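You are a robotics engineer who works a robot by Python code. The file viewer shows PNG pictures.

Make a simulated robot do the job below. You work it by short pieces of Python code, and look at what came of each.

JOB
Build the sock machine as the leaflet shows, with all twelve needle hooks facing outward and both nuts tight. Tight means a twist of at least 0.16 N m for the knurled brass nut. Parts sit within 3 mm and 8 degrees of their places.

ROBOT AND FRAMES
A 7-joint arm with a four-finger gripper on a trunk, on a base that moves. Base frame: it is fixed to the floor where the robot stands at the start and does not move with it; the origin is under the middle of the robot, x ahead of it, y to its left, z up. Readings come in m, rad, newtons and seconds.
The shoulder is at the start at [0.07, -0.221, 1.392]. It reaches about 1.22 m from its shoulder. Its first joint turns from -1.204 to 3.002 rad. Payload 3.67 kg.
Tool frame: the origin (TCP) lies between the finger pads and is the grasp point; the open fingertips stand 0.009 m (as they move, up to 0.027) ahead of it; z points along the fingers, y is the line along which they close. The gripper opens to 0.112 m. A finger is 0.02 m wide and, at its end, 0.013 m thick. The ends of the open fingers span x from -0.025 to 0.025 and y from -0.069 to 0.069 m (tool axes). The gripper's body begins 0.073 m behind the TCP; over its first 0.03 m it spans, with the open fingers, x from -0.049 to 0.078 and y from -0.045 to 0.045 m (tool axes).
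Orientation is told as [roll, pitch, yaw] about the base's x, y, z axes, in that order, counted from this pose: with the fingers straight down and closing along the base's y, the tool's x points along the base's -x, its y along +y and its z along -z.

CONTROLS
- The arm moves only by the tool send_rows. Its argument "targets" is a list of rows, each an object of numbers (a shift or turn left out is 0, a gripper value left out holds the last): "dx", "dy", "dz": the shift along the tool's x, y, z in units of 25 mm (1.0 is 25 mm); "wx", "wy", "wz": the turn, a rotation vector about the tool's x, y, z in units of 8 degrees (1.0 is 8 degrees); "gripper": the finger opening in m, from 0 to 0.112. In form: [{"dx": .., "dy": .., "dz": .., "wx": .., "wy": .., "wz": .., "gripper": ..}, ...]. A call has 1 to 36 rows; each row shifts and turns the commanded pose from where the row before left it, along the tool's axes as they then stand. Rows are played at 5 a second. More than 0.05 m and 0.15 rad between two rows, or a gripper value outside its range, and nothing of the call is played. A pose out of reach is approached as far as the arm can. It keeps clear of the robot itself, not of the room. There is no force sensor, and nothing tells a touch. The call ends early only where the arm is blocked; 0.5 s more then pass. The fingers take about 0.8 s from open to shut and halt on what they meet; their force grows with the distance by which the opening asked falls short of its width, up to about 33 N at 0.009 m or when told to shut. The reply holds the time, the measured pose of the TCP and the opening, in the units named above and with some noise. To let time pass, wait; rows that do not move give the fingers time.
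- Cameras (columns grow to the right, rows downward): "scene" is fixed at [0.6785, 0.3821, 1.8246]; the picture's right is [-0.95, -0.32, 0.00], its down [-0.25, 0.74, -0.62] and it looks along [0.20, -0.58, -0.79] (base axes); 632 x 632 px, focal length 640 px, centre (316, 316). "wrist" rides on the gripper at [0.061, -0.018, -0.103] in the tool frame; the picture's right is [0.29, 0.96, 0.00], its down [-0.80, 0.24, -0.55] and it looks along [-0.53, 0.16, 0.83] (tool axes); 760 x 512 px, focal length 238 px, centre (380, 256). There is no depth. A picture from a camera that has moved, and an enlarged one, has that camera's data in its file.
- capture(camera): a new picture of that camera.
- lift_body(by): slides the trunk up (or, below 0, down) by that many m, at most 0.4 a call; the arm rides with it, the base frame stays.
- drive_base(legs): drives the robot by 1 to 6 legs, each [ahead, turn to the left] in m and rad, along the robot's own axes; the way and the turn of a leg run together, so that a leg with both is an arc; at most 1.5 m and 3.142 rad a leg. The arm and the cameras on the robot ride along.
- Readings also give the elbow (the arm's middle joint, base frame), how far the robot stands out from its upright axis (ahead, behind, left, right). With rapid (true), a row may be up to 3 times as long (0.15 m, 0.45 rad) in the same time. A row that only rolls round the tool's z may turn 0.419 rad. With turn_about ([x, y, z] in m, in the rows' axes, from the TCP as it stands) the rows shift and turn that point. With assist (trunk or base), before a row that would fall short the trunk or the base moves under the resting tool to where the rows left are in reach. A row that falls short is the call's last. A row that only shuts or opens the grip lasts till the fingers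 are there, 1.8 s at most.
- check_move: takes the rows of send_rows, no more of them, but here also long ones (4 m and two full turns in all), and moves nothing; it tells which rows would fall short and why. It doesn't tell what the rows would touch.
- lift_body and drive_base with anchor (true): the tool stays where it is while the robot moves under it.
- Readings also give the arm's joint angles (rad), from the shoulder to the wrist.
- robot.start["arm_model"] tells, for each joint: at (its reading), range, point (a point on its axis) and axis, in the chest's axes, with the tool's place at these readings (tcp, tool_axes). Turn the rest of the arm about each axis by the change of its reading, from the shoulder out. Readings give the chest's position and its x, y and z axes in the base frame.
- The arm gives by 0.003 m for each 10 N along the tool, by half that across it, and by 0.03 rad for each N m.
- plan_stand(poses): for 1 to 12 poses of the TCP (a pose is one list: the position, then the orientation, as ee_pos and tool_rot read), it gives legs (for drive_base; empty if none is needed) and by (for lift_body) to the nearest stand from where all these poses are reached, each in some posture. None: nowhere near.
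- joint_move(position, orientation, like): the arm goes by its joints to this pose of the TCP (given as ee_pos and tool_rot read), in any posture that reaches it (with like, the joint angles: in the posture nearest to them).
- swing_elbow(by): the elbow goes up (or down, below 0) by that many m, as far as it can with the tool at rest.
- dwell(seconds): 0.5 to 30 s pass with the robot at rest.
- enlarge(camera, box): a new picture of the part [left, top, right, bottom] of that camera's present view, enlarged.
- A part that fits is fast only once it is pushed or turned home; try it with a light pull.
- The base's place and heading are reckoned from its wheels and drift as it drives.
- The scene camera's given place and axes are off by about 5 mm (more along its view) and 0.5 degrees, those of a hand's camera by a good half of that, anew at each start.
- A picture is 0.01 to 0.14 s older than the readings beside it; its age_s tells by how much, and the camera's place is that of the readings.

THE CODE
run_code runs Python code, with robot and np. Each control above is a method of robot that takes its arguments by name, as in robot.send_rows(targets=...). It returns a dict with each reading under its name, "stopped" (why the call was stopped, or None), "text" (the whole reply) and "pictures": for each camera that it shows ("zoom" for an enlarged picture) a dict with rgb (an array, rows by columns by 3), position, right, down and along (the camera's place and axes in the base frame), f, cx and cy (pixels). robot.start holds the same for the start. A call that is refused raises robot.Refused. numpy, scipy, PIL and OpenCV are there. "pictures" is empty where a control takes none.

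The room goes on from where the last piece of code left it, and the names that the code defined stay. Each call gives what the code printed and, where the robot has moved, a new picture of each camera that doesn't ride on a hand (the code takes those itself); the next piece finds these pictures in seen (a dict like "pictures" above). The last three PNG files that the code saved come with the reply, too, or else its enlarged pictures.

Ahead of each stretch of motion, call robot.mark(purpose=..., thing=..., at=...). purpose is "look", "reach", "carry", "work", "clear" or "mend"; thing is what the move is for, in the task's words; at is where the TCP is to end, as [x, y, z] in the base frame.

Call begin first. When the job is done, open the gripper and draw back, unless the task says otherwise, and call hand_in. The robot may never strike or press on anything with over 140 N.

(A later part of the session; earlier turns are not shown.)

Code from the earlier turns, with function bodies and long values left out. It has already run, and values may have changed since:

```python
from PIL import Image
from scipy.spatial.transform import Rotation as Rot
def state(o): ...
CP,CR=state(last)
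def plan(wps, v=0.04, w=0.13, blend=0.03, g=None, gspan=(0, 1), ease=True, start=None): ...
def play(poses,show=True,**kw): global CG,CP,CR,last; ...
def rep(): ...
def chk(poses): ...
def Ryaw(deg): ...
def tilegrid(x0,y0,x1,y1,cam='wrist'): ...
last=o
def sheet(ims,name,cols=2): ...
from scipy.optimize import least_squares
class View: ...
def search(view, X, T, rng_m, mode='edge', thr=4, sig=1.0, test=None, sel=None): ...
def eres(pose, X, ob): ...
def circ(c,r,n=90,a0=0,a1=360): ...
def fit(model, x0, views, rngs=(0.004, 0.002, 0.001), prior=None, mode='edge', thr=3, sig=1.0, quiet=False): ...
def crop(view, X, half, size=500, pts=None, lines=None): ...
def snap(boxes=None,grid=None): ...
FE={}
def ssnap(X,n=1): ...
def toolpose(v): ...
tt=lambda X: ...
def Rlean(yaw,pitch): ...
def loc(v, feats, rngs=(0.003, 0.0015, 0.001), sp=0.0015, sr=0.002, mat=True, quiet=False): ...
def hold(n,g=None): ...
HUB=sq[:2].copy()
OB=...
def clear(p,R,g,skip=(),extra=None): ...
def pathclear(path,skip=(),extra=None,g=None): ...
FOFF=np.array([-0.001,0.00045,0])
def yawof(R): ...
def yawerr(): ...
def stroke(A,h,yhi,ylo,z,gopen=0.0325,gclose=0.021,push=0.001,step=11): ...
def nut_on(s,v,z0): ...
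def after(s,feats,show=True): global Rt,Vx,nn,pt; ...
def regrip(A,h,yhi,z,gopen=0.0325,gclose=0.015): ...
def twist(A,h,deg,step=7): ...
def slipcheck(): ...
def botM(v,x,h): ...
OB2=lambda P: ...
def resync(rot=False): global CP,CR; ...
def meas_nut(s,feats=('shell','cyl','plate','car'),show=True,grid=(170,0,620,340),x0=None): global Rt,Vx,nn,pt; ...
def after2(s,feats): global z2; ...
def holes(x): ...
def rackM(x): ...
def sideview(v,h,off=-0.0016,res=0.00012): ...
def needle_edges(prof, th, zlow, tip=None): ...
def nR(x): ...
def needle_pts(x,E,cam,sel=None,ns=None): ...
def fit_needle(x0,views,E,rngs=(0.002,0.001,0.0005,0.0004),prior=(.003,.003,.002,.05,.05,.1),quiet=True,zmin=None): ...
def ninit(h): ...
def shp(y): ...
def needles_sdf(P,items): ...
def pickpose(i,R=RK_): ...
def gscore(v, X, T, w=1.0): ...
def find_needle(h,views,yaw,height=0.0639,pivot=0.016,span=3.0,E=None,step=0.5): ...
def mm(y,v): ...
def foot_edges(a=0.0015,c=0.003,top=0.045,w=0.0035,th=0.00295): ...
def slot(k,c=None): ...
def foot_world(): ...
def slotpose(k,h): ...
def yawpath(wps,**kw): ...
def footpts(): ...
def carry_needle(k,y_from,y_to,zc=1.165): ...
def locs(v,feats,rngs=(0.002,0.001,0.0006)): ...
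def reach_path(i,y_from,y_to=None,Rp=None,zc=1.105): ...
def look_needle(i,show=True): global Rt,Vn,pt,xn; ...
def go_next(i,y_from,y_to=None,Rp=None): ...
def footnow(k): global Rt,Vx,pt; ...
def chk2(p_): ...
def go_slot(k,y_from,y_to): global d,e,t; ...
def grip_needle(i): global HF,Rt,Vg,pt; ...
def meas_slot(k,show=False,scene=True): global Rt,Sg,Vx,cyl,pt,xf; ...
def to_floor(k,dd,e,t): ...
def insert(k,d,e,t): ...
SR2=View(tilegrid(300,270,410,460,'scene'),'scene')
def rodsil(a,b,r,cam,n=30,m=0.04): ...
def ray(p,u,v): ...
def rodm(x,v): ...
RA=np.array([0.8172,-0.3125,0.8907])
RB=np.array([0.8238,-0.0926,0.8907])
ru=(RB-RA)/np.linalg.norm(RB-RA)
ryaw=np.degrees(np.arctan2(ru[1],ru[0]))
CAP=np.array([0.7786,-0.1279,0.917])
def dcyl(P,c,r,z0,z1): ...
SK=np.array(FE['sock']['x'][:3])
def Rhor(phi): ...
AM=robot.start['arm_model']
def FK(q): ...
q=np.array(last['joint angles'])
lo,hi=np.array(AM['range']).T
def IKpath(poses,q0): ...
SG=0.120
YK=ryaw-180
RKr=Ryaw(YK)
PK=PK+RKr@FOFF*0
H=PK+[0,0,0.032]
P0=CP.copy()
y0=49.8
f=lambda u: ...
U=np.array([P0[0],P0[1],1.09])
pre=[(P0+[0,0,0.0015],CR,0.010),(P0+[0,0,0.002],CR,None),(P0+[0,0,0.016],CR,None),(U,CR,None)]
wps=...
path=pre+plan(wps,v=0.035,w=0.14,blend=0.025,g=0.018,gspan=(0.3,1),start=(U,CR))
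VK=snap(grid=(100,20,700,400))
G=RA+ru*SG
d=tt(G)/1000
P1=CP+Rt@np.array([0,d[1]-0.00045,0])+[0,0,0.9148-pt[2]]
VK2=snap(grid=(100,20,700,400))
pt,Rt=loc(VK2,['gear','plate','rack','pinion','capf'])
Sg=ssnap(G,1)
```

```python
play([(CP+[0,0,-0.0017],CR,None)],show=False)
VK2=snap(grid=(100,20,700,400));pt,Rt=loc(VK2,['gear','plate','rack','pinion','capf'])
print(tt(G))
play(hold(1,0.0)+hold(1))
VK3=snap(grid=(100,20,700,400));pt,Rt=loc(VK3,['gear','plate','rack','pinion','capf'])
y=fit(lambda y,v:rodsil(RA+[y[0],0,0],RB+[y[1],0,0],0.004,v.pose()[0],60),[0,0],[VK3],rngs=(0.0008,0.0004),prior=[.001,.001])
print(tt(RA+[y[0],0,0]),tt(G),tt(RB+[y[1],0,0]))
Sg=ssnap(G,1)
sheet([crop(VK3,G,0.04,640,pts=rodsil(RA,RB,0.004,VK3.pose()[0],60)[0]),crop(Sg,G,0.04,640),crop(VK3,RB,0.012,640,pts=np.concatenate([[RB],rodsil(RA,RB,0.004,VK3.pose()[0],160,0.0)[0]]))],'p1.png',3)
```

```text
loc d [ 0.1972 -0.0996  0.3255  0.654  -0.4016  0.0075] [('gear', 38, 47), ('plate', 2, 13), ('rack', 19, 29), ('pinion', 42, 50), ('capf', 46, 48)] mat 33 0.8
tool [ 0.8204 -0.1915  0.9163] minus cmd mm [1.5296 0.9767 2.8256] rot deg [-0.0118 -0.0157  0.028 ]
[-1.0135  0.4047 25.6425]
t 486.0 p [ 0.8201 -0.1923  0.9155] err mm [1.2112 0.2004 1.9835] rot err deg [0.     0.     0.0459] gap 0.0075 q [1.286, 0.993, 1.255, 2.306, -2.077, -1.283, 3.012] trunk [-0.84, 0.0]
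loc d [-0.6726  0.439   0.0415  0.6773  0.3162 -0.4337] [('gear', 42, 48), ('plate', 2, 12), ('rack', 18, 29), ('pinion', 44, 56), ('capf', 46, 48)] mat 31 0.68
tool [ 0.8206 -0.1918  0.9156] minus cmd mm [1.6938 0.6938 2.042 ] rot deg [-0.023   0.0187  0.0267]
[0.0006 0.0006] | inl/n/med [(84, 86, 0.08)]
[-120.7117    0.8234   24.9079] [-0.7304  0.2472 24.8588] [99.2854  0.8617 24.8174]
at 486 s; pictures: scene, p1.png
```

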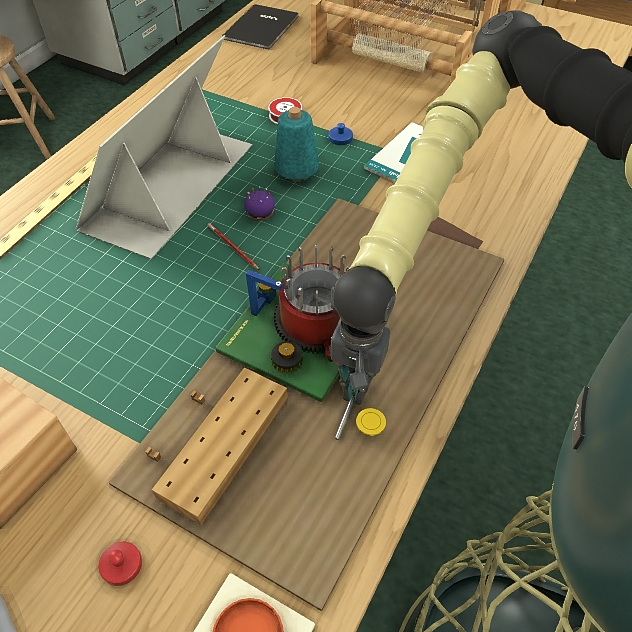

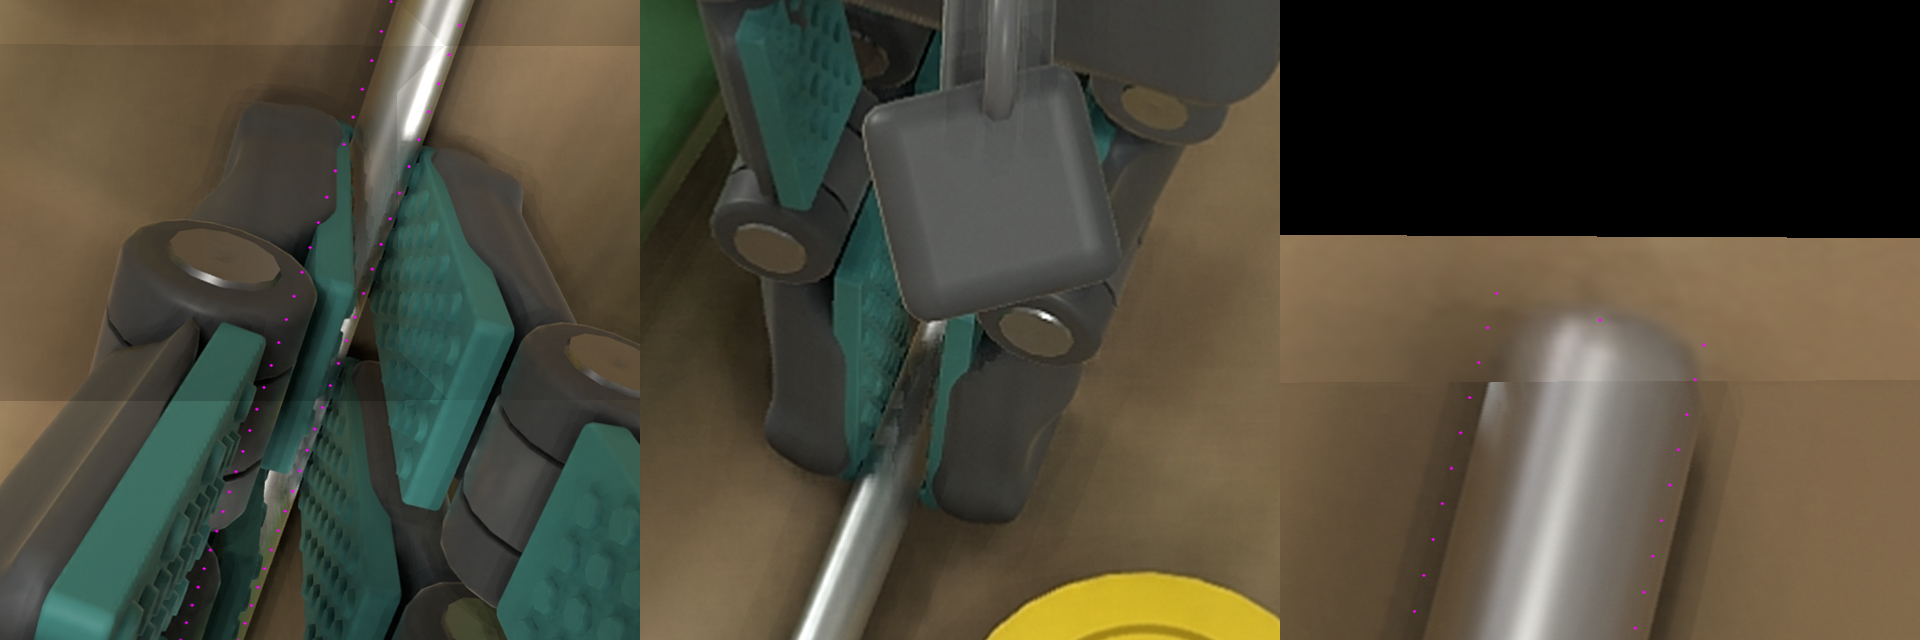

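```python
del OB['cap'];OB['cap']=lambda P:np.minimum(dcyl(P,CAP,0.0242,0.911,0.9172),dcyl(P,CAP,0.012,0.886,0.912))
TA=np.array([-0.1207,0.0007,0.0249]);TB=np.array([0.0993,0.0007,0.0248])
rodpts=np.array([TA+(TB-TA)*u+[0,0.004*np.cos(b),0.004*np.sin(b)] for u in np.linspace(0,1,45) for b in np.arange(0,6.28,1.047)])
def rodpose(tip,th,yaw=YK):
    R=Rlean(yaw,th);return np.array(tip)-R@(TA-FOFF),R
print(Rlean(YK,90).round(2))
P0=CP.copy()
tips=[((0.808,-0.325,0.945),20),((0.806,-0.35,0.962),52),((0.825,-0.366,0.966),80),((SK[0],SK[1],0.962),90),((SK[0],SK[1],0.948),90)]
pre=[(P0+[0,0,0.005],CR,None),(P0+[0,0,0.016],CR,None),(P0+[0,0,0.032],CR,None)]
path=pre+plan([rodpose(*a) for a in tips[:-1]],v=0.025,w=0.09,blend=0.02,start=pre[-1][:2])
path+=plan([rodpose(*tips[-1])],v=0.008,start=path[-1][:2])
chk(path+[(path[-1][0]-[0,0,0.045],path[-1][1],None)])
for p_,R_,g_ in path:
    c_=clear(p_,R_,0.008,skip=('board',),extra=rodpts);print(np.round(p_,3),np.round(p_+R_@TA,3),round(c_[0]*1000),c_[1])
o=IKpath(path,last['joint angles'])
for q_,e_ in o[::2]: print(q_.round(2),round(e_,1))
```

```text
[[ 0.    1.    0.03]
 [ 0.   -0.03  1.  ]
 [ 1.   -0.   -0.  ]]
26 every row is in reach
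[ 0.819 -0.193  0.919] [ 0.816 -0.313  0.894] 22 cap
[ 0.819 -0.193  0.93 ] [ 0.816 -0.313  0.905] 16 cap
[ 0.819 -0.193  0.946] [ 0.816 -0.313  0.921] 15 cap
[ 0.818 -0.196  0.954] [ 0.815 -0.316  0.924] 20 cap
[ 0.816 -0.204  0.97 ] [ 0.813 -0.32   0.929] 32 hooks
[ 0.814 -0.211  0.986] [ 0.811 -0.323  0.935] 27 hooks
[ 0.812 -0.218  1.001] [ 0.809 -0.325  0.94 ] 27 hooks
[ 0.811 -0.228  1.014] [ 0.808 -0.329  0.944] 30 hooks
[ 0.81  -0.239  1.024] [ 0.808 -0.334  0.946] 34 hooks
[ 0.809 -0.251  1.034] [ 0.808 -0.339  0.948] 35 hooks
[ 0.809 -0.263  1.044] [ 0.807 -0.343  0.95 ] 36 hooks
[ 0.808 -0.274  1.054] [ 0.807 -0.346  0.953] 38 hooks
[ 0.808 -0.286  1.063] [ 0.807 -0.349  0.957] 39 sock
[ 0.809 -0.298  1.07 ] [ 0.808 -0.351  0.959] 39 sock
[ 0.811 -0.311  1.075] [ 0.81  -0.354  0.96 ] 36 sock
[ 0.814 -0.324  1.078] [ 0.814 -0.357  0.959] 33 sock
[ 0.817 -0.337  1.081] [ 0.817 -0.36   0.96 ] 30 sock
[ 0.82  -0.351  1.084] [ 0.821 -0.363  0.961] 28 sock
[ 0.825 -0.364  1.086] [ 0.826 -0.366  0.963] 27 sock
[ 0.834 -0.376  1.086] [ 0.835 -0.366  0.963] 24 sock
[ 0.847 -0.385  1.083] [ 0.848 -0.365  0.962] 21 sock
[ 0.853 -0.39   1.082] [ 0.855 -0.365  0.961] 21 sock
[ 0.853 -0.39   1.078] [ 0.855 -0.365  0.957] 17 sock
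[ 0.853 -0.39   1.071] [ 0.855 -0.365  0.95 ] 10 sock
[ 0.853 -0.39   1.068] [ 0.855 -0.365  0.947] 7 sock
[ 1.26  1.    1.29  2.31 -2.08 -1.3   3.  ] 0.0
[ 1.29  1.02  1.31  2.34 -2.04 -1.33  3.  ] 0.0
[ 1.3   1.13  1.35  2.38 -1.97 -1.21  2.9 ] 0.0
[ 1.31  1.26  1.39  2.4  -1.83 -1.05  2.74] 0.0
[ 1.31  1.39  1.41  2.38 -1.63 -0.91  2.51] 0.0
[ 1.29  1.49  1.42  2.34 -1.36 -0.81  2.22] 0.0
[ 1.28  1.57  1.42  2.29 -1.03 -0.77  1.89] 0.0
[ 1.28  1.61  1.39  2.21 -0.71 -0.8   1.57] 0.0
[ 1.27  1.62  1.35  2.12 -0.43 -0.9   1.3 ] 0.0
[ 1.26  1.6   1.32  2.01 -0.2  -1.03  1.1 ] 0.0
[ 1.23  1.54  1.29  1.89 -0.01 -1.17  0.95] 0.0
[ 1.21  1.52  1.28  1.85  0.04 -1.21  0.91] 0.0
[ 1.2   1.5   1.27  1.84  0.04 -1.21  0.89] 0.0
at 486 s; pictures: scene
```

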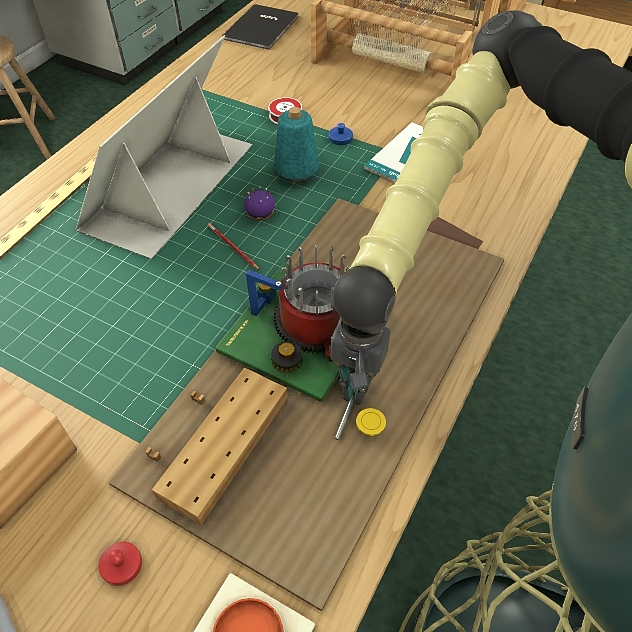

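```python
robot.mark(purpose='carry',thing='steel rod',at=list(path[-1][0]))
play(path[:3])
def rod_in_hand(v):
    p,R=toolpose(v)
    a=lambda y:p+R@(TA+(TB-TA)*0.68+[0,y[0],0]);b=lambda y:p+R@(TB+[0,y[1],0])
    y=fit(lambda y,v:rodsil(a(y),b(y),0.004,v.pose()[0],40),[0,0],[v],rngs=(0.001,0.0005),prior=[.002,.002]);return y
Vq=snap(grid=(300,0,520,260));y=rod_in_hand(Vq)
if last['finger_gap']>0.0068 and np.abs(y).max()<0.001:
    play(path[3:])
    VM=snap(grid=(200,20,760,420));pt,Rt=loc(VM,['cyl','shell','gear','plate','rack','pinion','capf'])
    y=rod_in_hand(VM)
    print('tip',pt+Rt@TA,(pt+Rt@TA-SK)*1000,'axis',Rt[:,0])
    Image.fromarray(VM.raw[0]['rgb']).save('p2.png')
    Sg=ssnap(SK+[0,0,0.02],2);print(locs(Sg,['shell','plate','sock','cyl']))
    P=np.concatenate([rodsil(pt+Rt@TA,pt+Rt@TB,0.004,Sg.pose()[0],100,0)[0],circ(SK,0.0045,16)[0],circ(SK,0.011,24)[0]])
    sheet([crop(Sg,SK+[0,0,0.008],0.022,640,pts=P),crop(VM,SK+[0,0,0.008],0.04,640,pts=P)],'p1.png')
```

```text
t 487.1 p [ 0.8183 -0.1923  0.9469] err mm [-0.5888  0.2004  1.3835] rot err deg [ 0.0573 -0.0017  0.0459] gap 0.0075 q [1.311, 1.011, 1.288, 2.34, -2.032, -1.319, 3.007] trunk [-0.84, 0.0]
[0.0002 0.0002] | inl/n/med [(53, 69, 0.27)]
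t 491.8 p [ 0.8555 -0.3889  1.0698] err mm [2.165  1.1499 2.1   ] rot err deg [-0.2478  0.1188 -0.0114] gap 0.0075 q [1.293, 1.499, 1.185, 1.843, 0.044, -1.206, 0.895] trunk [-0.84, 0.0]
loc d [-0.9217 -2.7874 -0.718   0.0478  1.3327 -0.4914] [('cyl', 19, 58), ('shell', 11, 32), ('gear', 9, 28), ('plate', 1, 5), ('rack', 20, 34), ('pinion', 3, 8), ('capf', 9, 24)] mat 629 0.27
tool [ 0.8548 -0.391   1.0684] minus cmd mm [ 1.4868 -0.9837  0.6679] rot deg [-0.311   0.1513 -0.0702]
[0.0002 0.0001] | inl/n/med [(54, 62, 0.24)]
tip [ 0.856  -0.3668  0.9475] [ 1.6478 -1.6542  7.4877] axis [0.0026 0.0054 1.    ]
[ 0.0273 -0.9001 -0.5028 -0.0153 -0.4058 -0.4207]
at 492 s; pictures: scene, p2.png, p1.png
```

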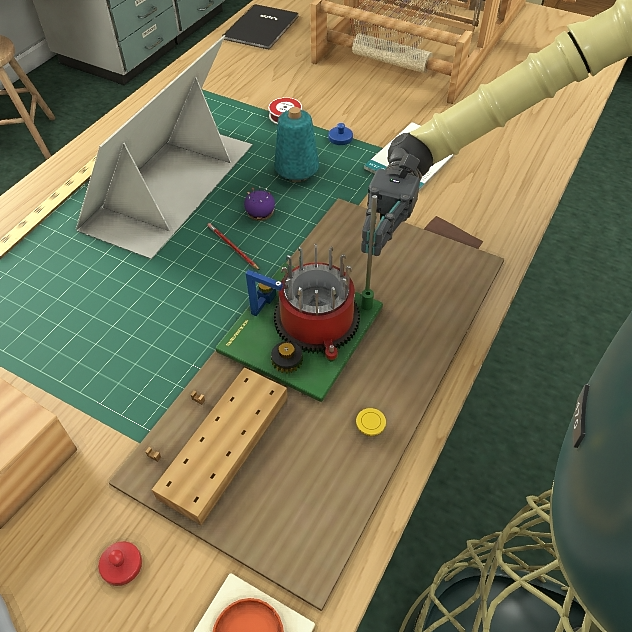

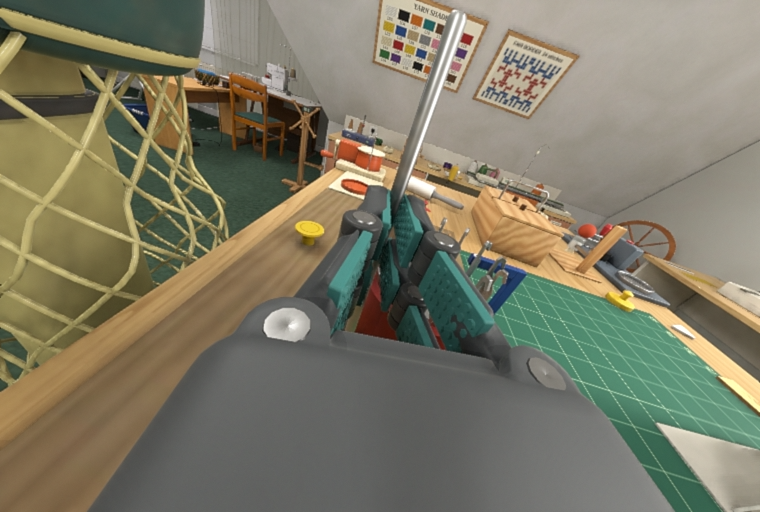

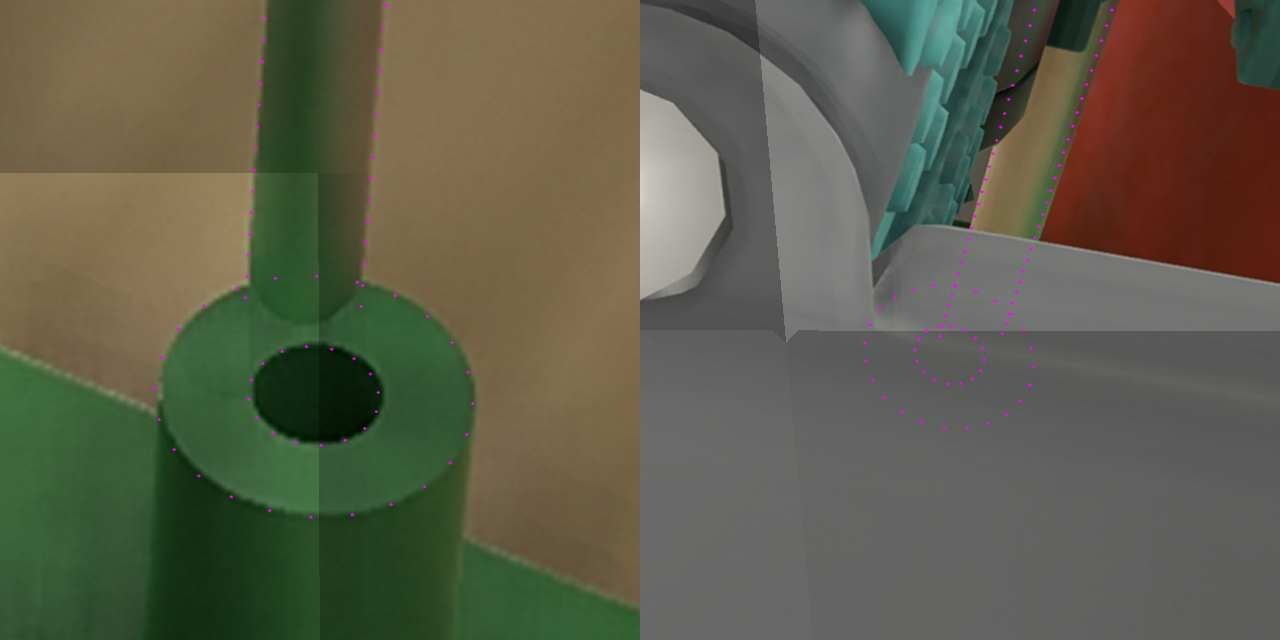

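```python
VM2=snap(grid=(260,0,560,300));VM2.d=VM.d.copy();p_,R_=toolpose(VM2)
def endrings(e_,u,ch=0.0015,r0=0.0027):
    a=np.cross(u,[1,0,0.3]);a/=np.linalg.norm(a);b=np.cross(u,a);t_=np.linspace(0,6.283,28,endpoint=False)
    C=np.cos(t_)[:,None]*a+np.sin(t_)[:,None]*b
    return np.concatenate([e_+C*r0,e_+u*ch+C*0.004])
Bw=p_+R_@TB;Aw=pt+Rt@TA
capP=np.concatenate([circ([*CAP[:2],0.917],0.024,40)[0],circ([*CAP[:2],0.912],0.024,40)[0],circ([*CAP[:2],0.887],0.011,24)[0]])
sheet([crop(VM2,Bw,0.01,600,pts=endrings(Bw,-R_[:,0])),crop(Sg,SK+[0,0,0.004],0.012,600,pts=np.concatenate([endrings(Aw,Rt[:,0]),circ(SK,0.0045,24)[0]])),crop(VM2,CAP-[0,0,0.015],0.035,600,pts=capP),crop(SR2,RB,0.01,600,pts=endrings(RB,-ru))],'p1.png')
```

```text
at 492 s; pictures: p1.png
```

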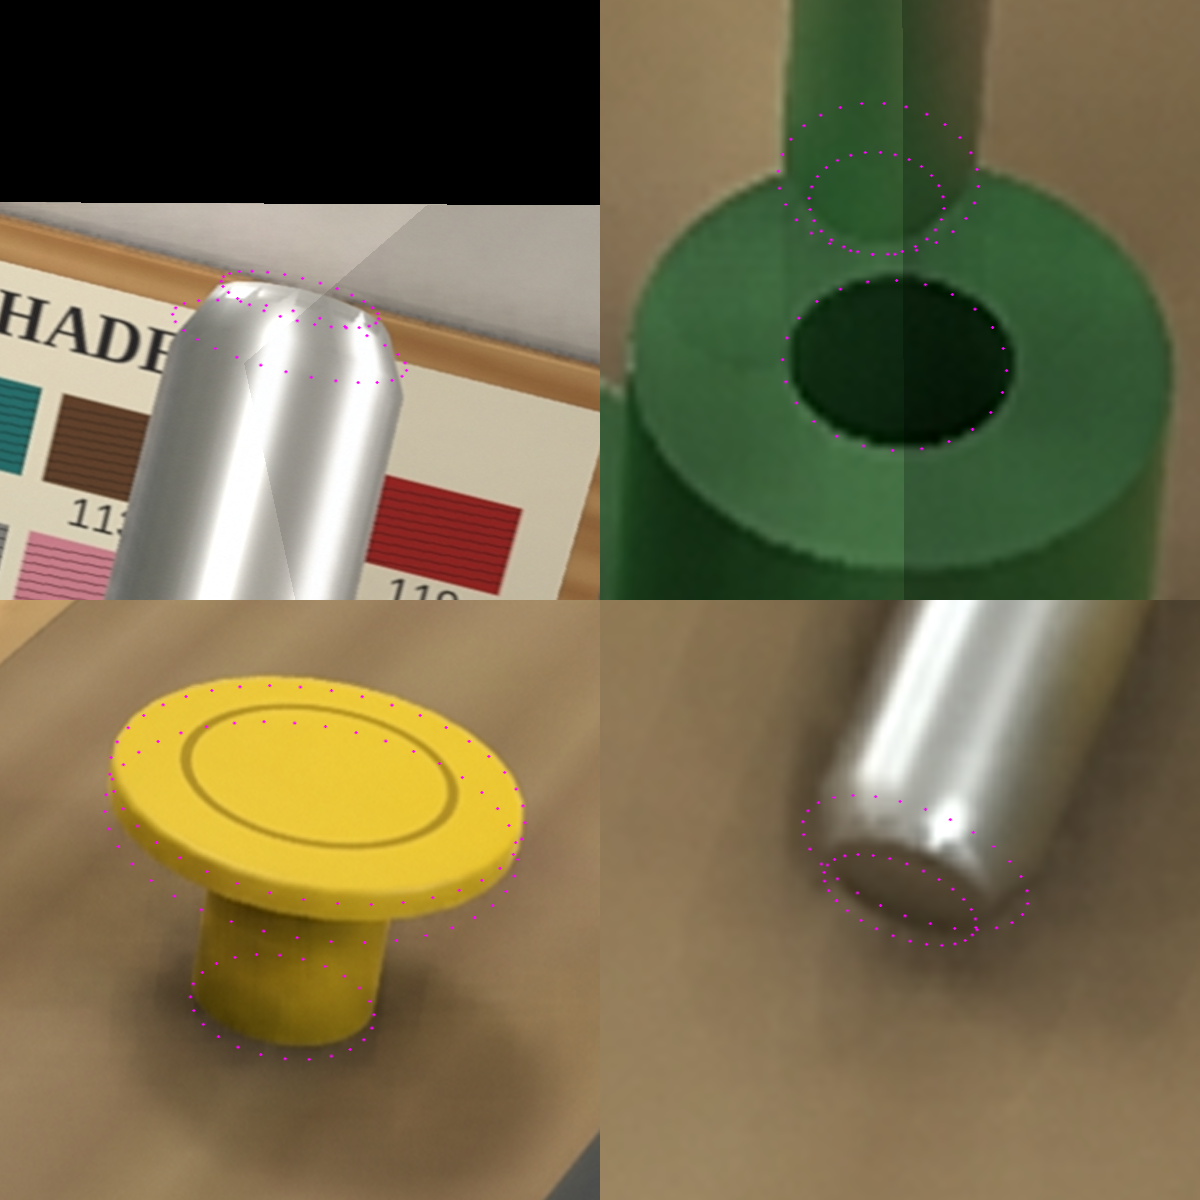

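```python
def rod_now(show=True):
    global pt,Rt,VM,Sg
    VM=snap(grid=(200,20,760,420));pt,Rt=loc(VM,['cyl','shell','gear','plate','rack','pinion','capf'],quiet=True)
    Aw=pt+Rt@TA;print('tip rel. socket mm',(Aw-SK)*1000,'tilt deg',np.degrees(Rt[:2,0]),'gap',last['finger_gap'])
    Sg=ssnap(SK+[0,0,0.02],2);locs(Sg,['shell','plate','sock','cyl'])
    if show: sheet([crop(Sg,SK+[0,0,0.004],0.014,600,pts=np.concatenate([endrings(Aw,Rt[:,0]),circ(SK,0.0045,24)[0]])),crop(VM,pt+Rt@TB,0.01,600,pts=endrings(pt+Rt@TB,-Rt[:,0]))],'p1.png')
    return Aw-SK
d=Aw-SK
P1=CP-[d[0],d[1]-0.0002,0]
robot.mark(purpose='carry',thing='steel rod',at=list(P1-[0,0,0.043]))
play([(P1-[0,0,0.003],CR,None),(P1-[0,0,d[2]-0.0012],CR,None)])
d=rod_now()
```

```text
t 492.6 p [ 0.8531 -0.3905  1.0621] err mm [ 1.4127 -2.3043  0.6877] rot err deg [-0.0822  0.1375  0.1032] gap 0.0075 q [1.286, 1.492, 1.176, 1.84, 0.049, -1.206, 0.878] trunk [-0.84, 0.0]
tip rel. socket mm [ 0.1616 -0.5706 -0.3621] tilt deg [0.1318 0.0554] gap 0.0075
at 493 s; pictures: scene, p1.png
```

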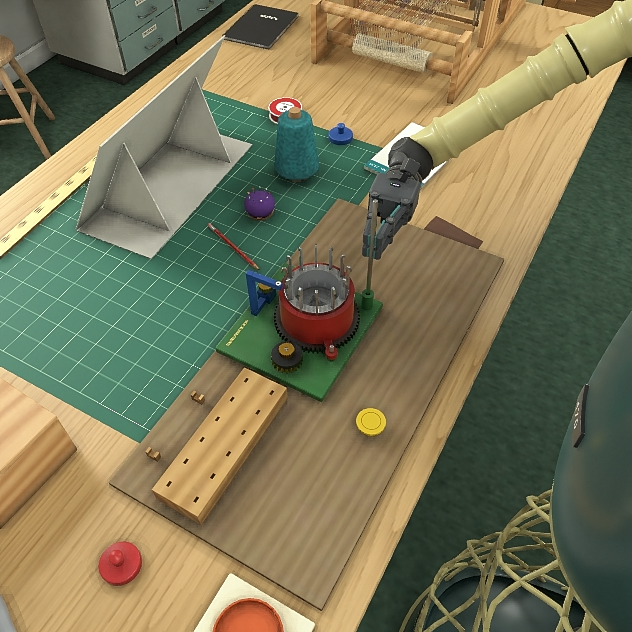

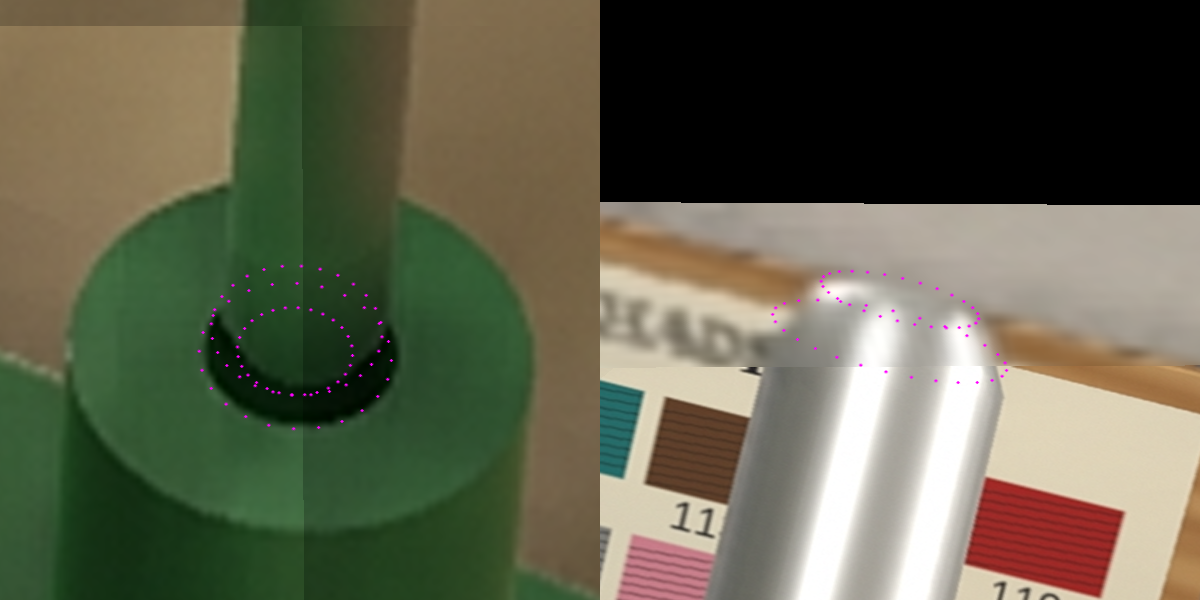

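```python
P1=CP+[0.0001,0.0007,0];zc0=CP[2];h0=d[2]
play([(P1-[0,0,0.002],CR,None),(P1-[0,0,0.008],CR,None)],show=False)
d=rod_now(False);lag=d[2]-(h0+CP[2]-zc0);print('lag',lag*1000)
if lag<0.002:
    robot.mark(purpose='work',thing='steel rod',at=list(CP-[0,0,0.027]))
    P1=CP-[d[0]*0.6,d[1]*0.6,0]
    play(plan([(P1-[0,0,0.027+d[2]],CR)],v=0.008),show=False)
    d=rod_now(False);lag=d[2]-(h0+CP[2]-zc0);print('lag',lag*1000)
    while lag<0.0015 and d[2]>-0.05:
        play([(CP-[0,0,0.004],CR,None)],show=False)
        d=rod_now(False);lag=d[2]-(h0+CP[2]-zc0);print('lag',lag*1000)
d=rod_now();rep()
```

```text
tip rel. socket mm [ 0.4023  0.0791 -8.29  ] tilt deg [0.16   0.1557] gap 0.0075
lag 0.0720253604228338
tip rel. socket mm [ -0.3466   0.4985 -26.8791] tilt deg [0.1208 0.1701] gap 0.0075
lag 0.19292720560049048
tip rel. socket mm [  0.0073  -0.1237 -30.6537] tilt deg [0.1661 0.0574] gap 0.0075
lag 0.4183218911946174
tip rel. socket mm [  0.5865   0.2552 -35.0068] tilt deg [0.1536 0.1468] gap 0.0075
lag 0.06519466522936224
tip rel. socket mm [  0.5346   0.3157 -35.1529] tilt deg [0.1154 0.1145] gap 0.0075
lag 3.919091820375198
tip rel. socket mm [  0.5324   0.3206 -35.1572] tilt deg [0.1151 0.114 ] gap 0.0075
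t 495.9 p [ 0.8524 -0.3864  1.0269] err mm [0.8541 1.1432 4.1976] rot err deg [-0.1322  0.0905 -0.0687] gap 0.0075 q [1.143, 1.449, 1.262, 1.787, 0.058, -1.213, 0.82] trunk [-0.84, 0.0]
at 496 s; pictures: scene, p1.png
```

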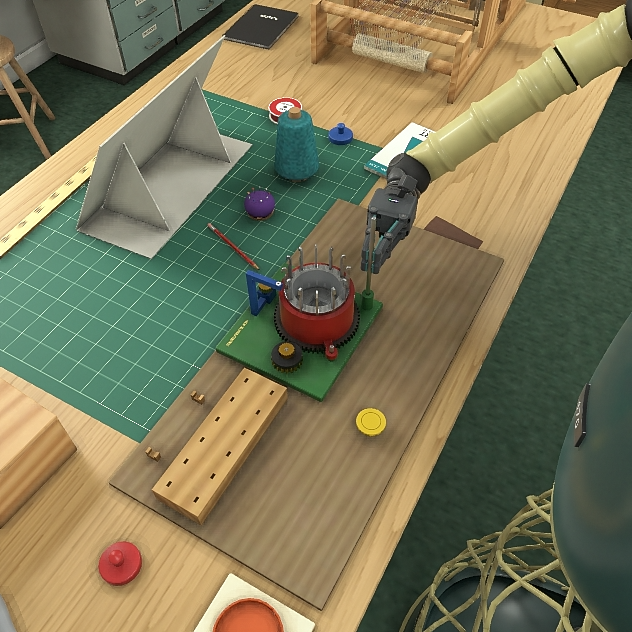

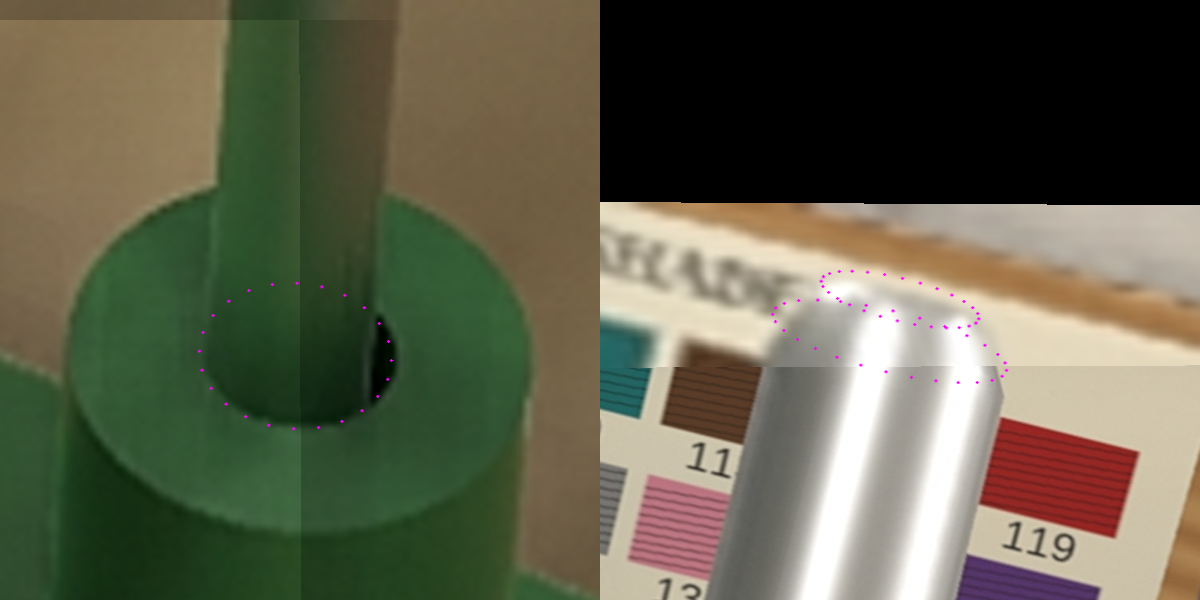

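```python
P0=CP+[0,0,0.0036];back=-CR[:,2]
robot.mark(purpose='clear',thing='steel rod',at=list(P0+back*0.04))
play([(P0,CR,None),(P0,CR,0.020),(P0,CR,None),(P0+back*0.012,CR,None),(P0+back*0.03+[0,0,0.004],CR,None),(P0+back*0.04+[-0.006,0,0.008],CR,None)])
VN=snap(grid=(200,0,760,420));pt,Rt=loc(VN,['cyl','shell','gear','plate','rack','pinion','capf'])
SN=View(tilegrid(330,190,420,330,'scene'),'scene');print(locs(SN,['shell','plate','sock','cyl']))
def rodax(y): return np.array([SK[0]+y[2],SK[1]+y[3],0.94]),np.array([SK[0]+y[0],SK[1]+y[1],1.125])
best=None
for a_ in (-0.004,0,0.004):
    for b_ in (-0.004,0,0.004):
        y=fit(lambda y,v:rodsil(*rodax(y),0.004,v.pose()[0],50),[a_,b_,a_/9,b_/9],[VN,SN],rngs=(0.002,0.001,0.0005),prior=[.005,.005,.0005,.0005],quiet=True)
        n_=sum(int((np.abs(eres(v.pose(),X,search(v,X,T,0.0005)))<1).sum()) for v in (VN,SN) for X,T in [rodsil(*rodax(y),0.004,v.pose()[0],50)])
        if best is None or n_>best[0]: best=(n_,y)
print(best);y=best[1];RT=rodax(y)[1]
sheet([crop(v,RT-[0,0,0.004],0.014,600,pts=np.concatenate([endrings(RT,np.array([0,0,-1.]),0.002),rodsil(*rodax(y),0.004,v.pose()[0],100)[0]])) for v in (VN,SN)],'p1.png')
Image.fromarray(VN.raw[0]['rgb']).save('p2.png')
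```

```text
t 497.7 p [ 0.8456 -0.4283  1.0351] err mm [ 1.2541 -0.7748  0.7976] rot err deg [-0.1598 -0.0115 -0.126 ] gap 0.0205 q [1.166, 1.487, 1.25, 1.749, 0.045, -1.292, 0.834] trunk [-0.84, 0.0]
loc d [ 1.552  -2.7472 -1.6854  0.7546  0.4891  1.8326] [('cyl', 49, 82), ('shell', 20, 54), ('gear', 51, 66), ('plate', 4, 11), ('rack', 41, 56), ('pinion', 6, 18), ('capf', 44, 46)] mat 714 0.31
tool [ 0.8465 -0.4296  1.0339] minus cmd mm [ 2.1313 -2.1034 -0.3734] rot deg [-0.0045 -0.0594  0.0079]
[-0.0119 -0.3803  0.0087 -0.1454 -0.2304 -0.1201]
(176, array([ 0.0007, -0.0008,  0.0005, -0.0007]))
at 498 s; pictures: scene, p1.png, p2.png
```

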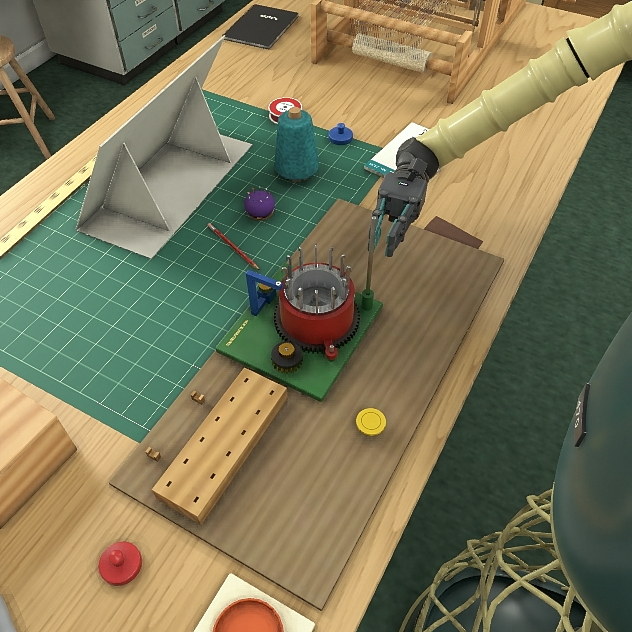

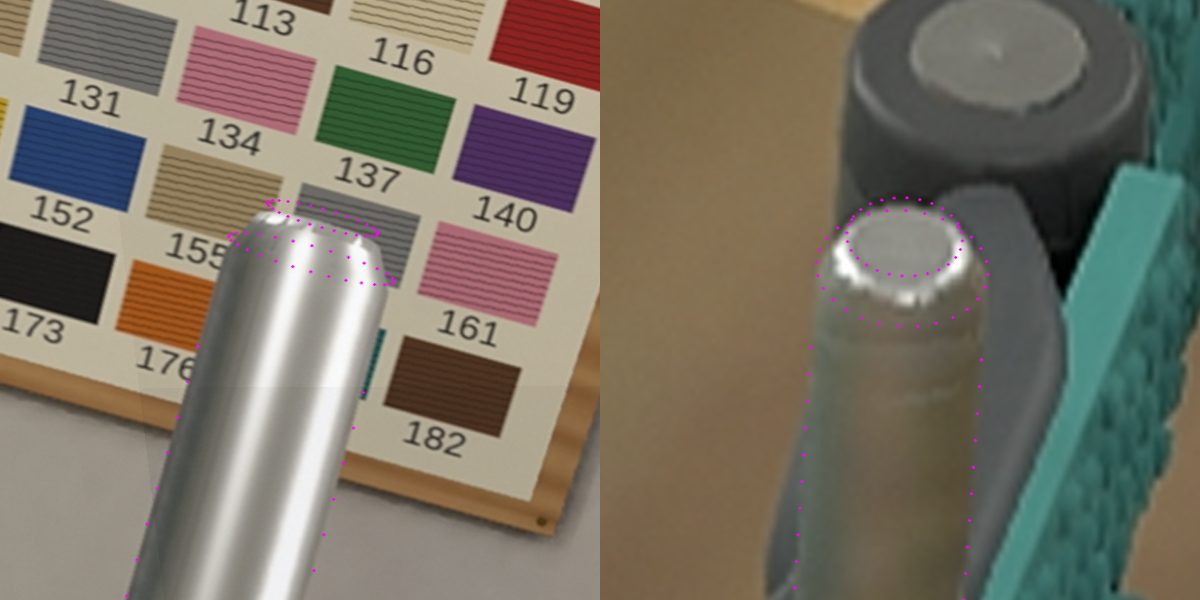

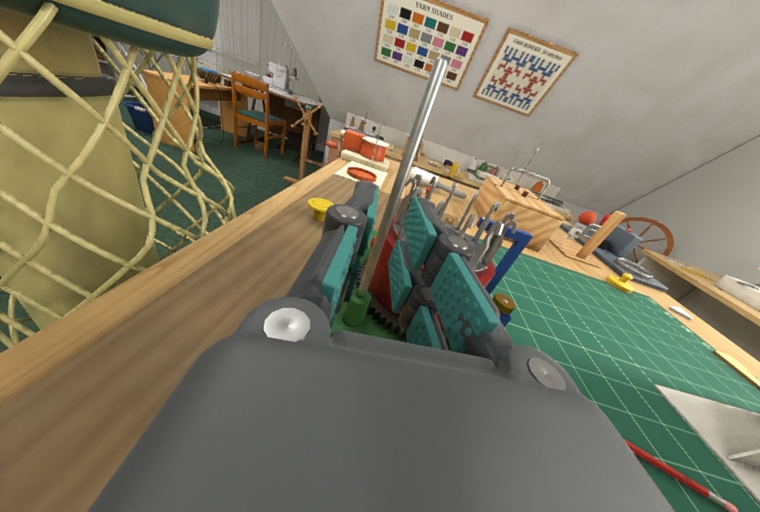

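```python
RT=np.array([0.8550,-0.3657,1.1246])
OB['rod']=lambda P:dcyl(P,RT,0.005,0.9,1.126)
YC=-75.;RC=Ryaw(YC);ZD=0.014     # cap's top face in tool z
PC=CAP-RC@(np.array([0,0,ZD]));H=PC+[0,0,0.035]
wps=[(np.array([0.80,-0.425,1.04]),Rlean(YK,84)),(np.array([0.765,-0.37,1.04]),Rlean(YK+3,66)),(np.array([0.765,-0.24,1.02]),Rlean(YK+10,28)),(np.array([*H[:2],1.0]),RC),(H,RC)]
path=plan(wps,v=0.03,w=0.10,blend=0.035,g=0.066,gspan=(0.55,1))
chk(path+[(PC,RC,None)]);g_=0.02
for p_,R_,x_ in path:
    g_=x_ or g_;c_=clear(p_,R_,g_);print(np.round(p_,3),g_,round(c_[0]*1000),c_[1])
for q_,e_ in IKpath(path,last['joint angles'])[::3]:
    J=FK(q_)[2];print(q_.round(2),round(e_,1),'wrist',J[5].round(2),'elbow',J[3].round(2))
```

```text
20 every row is in reach
[ 0.828 -0.427  1.036] 0.02 27 rod
[ 0.805 -0.422  1.039] 0.02 31 rod
[ 0.789 -0.408  1.04 ] 0.02 38 rod
[ 0.779 -0.391  1.04 ] 0.02 47 rod
[ 0.771 -0.374  1.039] 0.02 50 rod
[ 0.766 -0.356  1.037] 0.02 51 rod
[ 0.765 -0.337  1.035] 0.02 40 rod
[ 0.765 -0.318  1.032] 0.02 36 rod
[ 0.765 -0.299  1.029] 0.02 34 rod
[ 0.765 -0.28   1.026] 0.02 30 rod
[ 0.765 -0.261  1.023] 0.066 26 rod
[ 0.766 -0.24   1.02 ] 0.066 29 rod
[ 0.768 -0.22   1.016] 0.066 54 rod
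[ 0.77  -0.2    1.013] 0.066 70 hooks
[ 0.773 -0.178  1.009] 0.066 71 cap
[ 0.775 -0.156  1.005] 0.066 64 cap
[ 0.778 -0.135  0.999] 0.066 57 cap
[ 0.779 -0.128  0.979] 0.066 38 cap
[ 0.779 -0.128  0.966] 0.066 25 cap
[ 1.17  1.52  1.25  1.79  0.01 -1.26  0.84] 0.0 wrist [ 0.82 -0.65  1.04] elbow [ 0.47 -0.74  1.36]
[ 1.18  1.64  1.3   2.01 -0.3  -1.04  1.04] 0.0 wrist [ 0.78 -0.6   1.11] elbow [ 0.41 -0.74  1.39]
[ 1.19  1.65  1.37  2.2  -0.73 -0.85  1.41] 0.0 wrist [ 0.77 -0.52  1.16] elbow [ 0.41 -0.74  1.39]
[ 1.22  1.55  1.42  2.34 -1.26 -0.83  1.95] 0.0 wrist [ 0.78 -0.42  1.2 ] elbow [ 0.46 -0.74  1.37]
[ 1.26  1.34  1.42  2.45 -1.72 -1.01  2.46] 0.0 wrist [ 0.78 -0.31  1.22] elbow [ 0.56 -0.72  1.34]
[ 1.3   1.04  1.39  2.47 -1.95 -1.31  2.8 ] 0.0 wrist [ 0.78 -0.18  1.22] elbow [ 0.7  -0.65  1.31]
[ 1.27  0.89  1.33  2.42 -2.06 -1.41  2.9 ] 0.0 wrist [ 0.78 -0.13  1.19] elbow [ 0.76 -0.6   1.28]
at 498 s; pictures: scene
```

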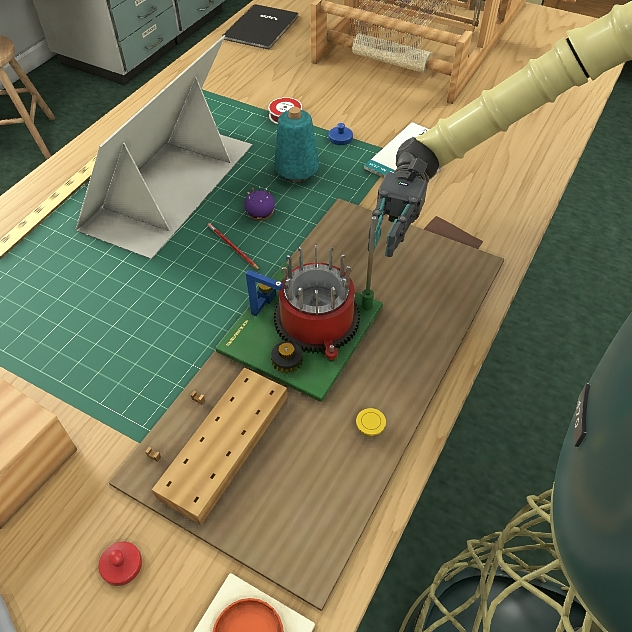

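```python
def fore_d(q):
    J=FK(q)[2];u=J[5]-J[4];u/=np.linalg.norm(u);P=np.array([J[5]-u*s_ for s_ in np.linspace(0,0.5,40)]);return dcyl(P,RT,0.004,0.9,1.125).min()
o=IKpath(path+[(PC,RC,None)],last['joint angles']);fd=[fore_d(q_) for q_,_ in o];print(np.round(fd,3))
for q1 in (0.9,1.1,1.3,1.5,1.7,1.9):
    def f(y):
        a,b,_=FK(y);return np.r_[(a-PC)*100,Rot.from_matrix(b.T@RC).as_rotvec()*30,(y[0]-q1)*10]
    r=least_squares(f,o[-1][0]);print(q1,r.x.round(2),round(r.cost,4),'forearm axis to rod',round(fore_d(r.x),3))
if min(fd)>0.085:
    robot.mark(purpose='reach',thing='yellow cap',at=list(PC))
    play(path);print('forearm',fore_d(np.array(last['joint angles'])))
    VC=snap(grid=(200,20,760,420));pt,Rt=loc(VC,['gear','plate','rack','pinion','capf'])
    print(tt(CAP))
    Image.fromarray(VC.raw[0]['rgb']).save('p2.png')
    sheet([crop(VC,CAP,0.05,640,pts=circ(CAP,0.024,40)[0])],'p1.png',1)
```

```text
[0.28  0.278 0.264 0.245 0.223 0.199 0.174 0.15  0.13  0.115 0.109 0.115 0.131 0.147 0.153 0.152 0.144 0.128 0.12  0.099]
0.9 [ 0.9   0.89  1.66  2.38 -2.18 -1.56  2.78] 0.0 forearm axis to rod 0.101
1.1 [ 1.1   0.89  1.44  2.38 -2.14 -1.45  2.85] 0.0 forearm axis to rod 0.097
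1.3 [ 1.3   0.86  1.22  2.38 -2.11 -1.33  2.93] 0.0 forearm axis to rod 0.104
1.5 [ 1.5   0.79  0.99  2.38 -2.09 -1.19  3.01] 0.0 forearm axis to rod 0.123
1.7 [ 1.7   0.67  0.76  2.38 -2.07 -1.01  3.12] 0.0 forearm axis to rod 0.154
1.9 [ 1.9   0.43  0.51  2.38 -2.11 -0.74  3.32] 0.0 forearm axis to rod 0.201
t 502.0 p [ 0.78   -0.1273  0.9655] err mm [ 1.4  0.6 -0.5] rot err deg [-0.4057  0.1888 -0.2875] gap 0.0659 q [1.285, 0.88, 1.326, 2.419, -2.042, -1.417, 2.913] trunk [-0.84, 0.0]
forearm 0.11877353225099892
loc d [-0.591   0.3725 -0.09   -2.981  -1.1399  3.6977] [('gear', 0, 0), ('plate', 4, 12), ('rack', 73, 128), ('pinion', 1, 4), ('capf', 39, 56)] mat 119 0.67
tool [ 0.7795 -0.1264  0.9657] minus cmd mm [ 0.9293  1.4737 -0.2519] rot deg [-0.4463  0.1664 -0.0672]
[-0.8542 -1.0427 48.7606]
at 502 s; pictures: scene, p2.png, p1.png
```

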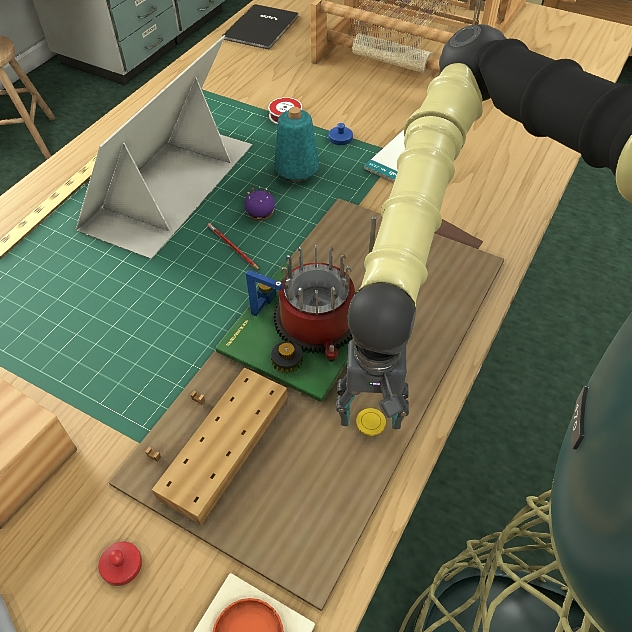

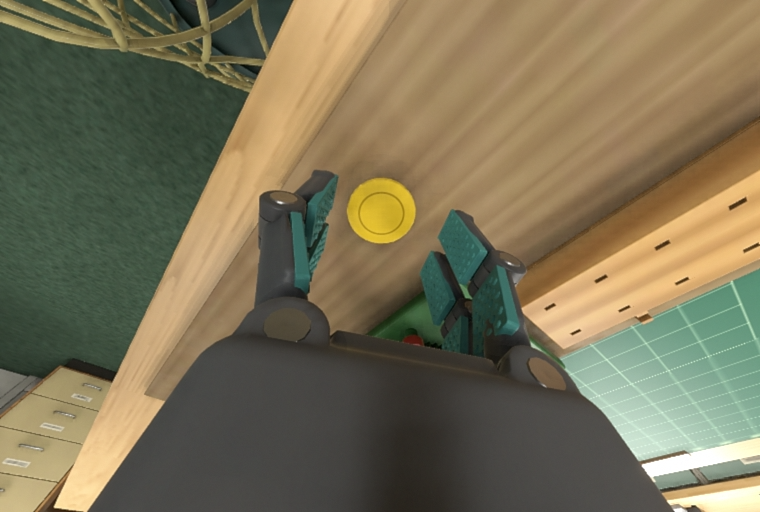

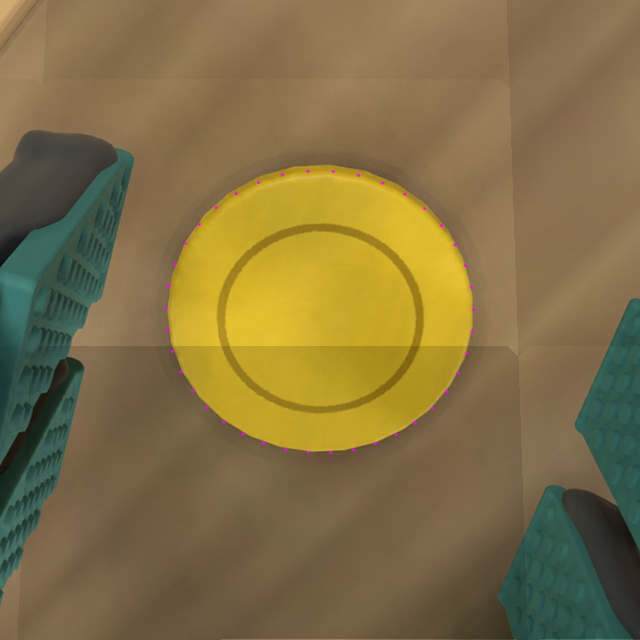

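```python
d=tt(CAP)/1000-(FOFF+[0,0,ZD]);P1=CP+Rt@d
chk([(P1,CR,None)])
play([(P1+[0,0,0.021],CR,0.058),(P1+[0,0,0.007],CR,None),(P1,CR,None)])
VC=snap(grid=(200,20,760,420));pt,Rt=loc(VC,['plate','rack','capf'],quiet=True);print(tt(CAP))
if np.abs(tt(CAP)/1000-(FOFF+[0,0,ZD])).max()<0.0025:
    play(hold(1,0.0)+hold(1))
def cap_in_hand(v,x0):
    p,R=toolpose(v)
    def m(x,r,n):
        X,T=circ([0,0,0],r,n);Q=R@Rot.from_rotvec([x[3],x[4],0]).as_matrix();return (X@Q.T+p+R@x[:3],T@Q.T)
    x=fit(lambda x,v:m(x,RRING,70),x0,[v],rngs=(0.002,0.0008,0.0004),mode='dark',thr=1.5,sig=2,prior=[.003,.003,.002,.03,.03])
    return x,m(x,RRING,40)[0],m(x,0.024,40)[0]
xg=fit(lambda x,v:circ([x[0],x[1],0.917],x[2],70),[*CAP[:2],0.0156],[VC],rngs=(0.001,0.0005),mode='dark',thr=1.5,sig=2);RRING=xg[2]
VC2=snap(grid=(280,120,500,320));xh,Pa_,Pb_=cap_in_hand(VC2,[*(tt(CAP)/1000),0,0]);print(xh[:3]*1000,np.degrees(xh[3:]))
Sg=ssnap(CAP,1)
sheet([crop(VC2,CAP,0.04,640,pts=np.concatenate([Pa_,Pb_])),crop(Sg,CAP,0.05,640)],'p1.png')
```

```text
1 every row is in reach
t 502.8 p [ 0.7777 -0.1283  0.9314] err mm [0.681  0.1145 0.1532] rot err deg [-0.3244  0.3289 -0.2875] gap 0.0579 q [1.223, 0.873, 1.302, 2.377, -2.115, -1.388, 2.901] trunk [-0.84, 0.0]
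[ 1.3394  0.4097 12.5792]
t 504.1 p [ 0.7775 -0.1282  0.9316] err mm [0.481  0.2145 0.3532] rot err deg [-0.1437  0.3175 -0.2295] gap 0.0464 q [1.223, 0.874, 1.302, 2.377, -2.117, -1.384, 2.901] trunk [-0.84, 0.0]
[ 0.7786 -0.1286  0.0154] | inl/n/med [(45, 70, 0.69)]
[-0.0001  0.0011  0.0135  0.0527  0.0065] | inl/n/med [(52, 67, 0.44)]
[-0.0915  1.1277 13.4975] [3.0184 0.3702]
at 504 s; pictures: scene, p1.png
```

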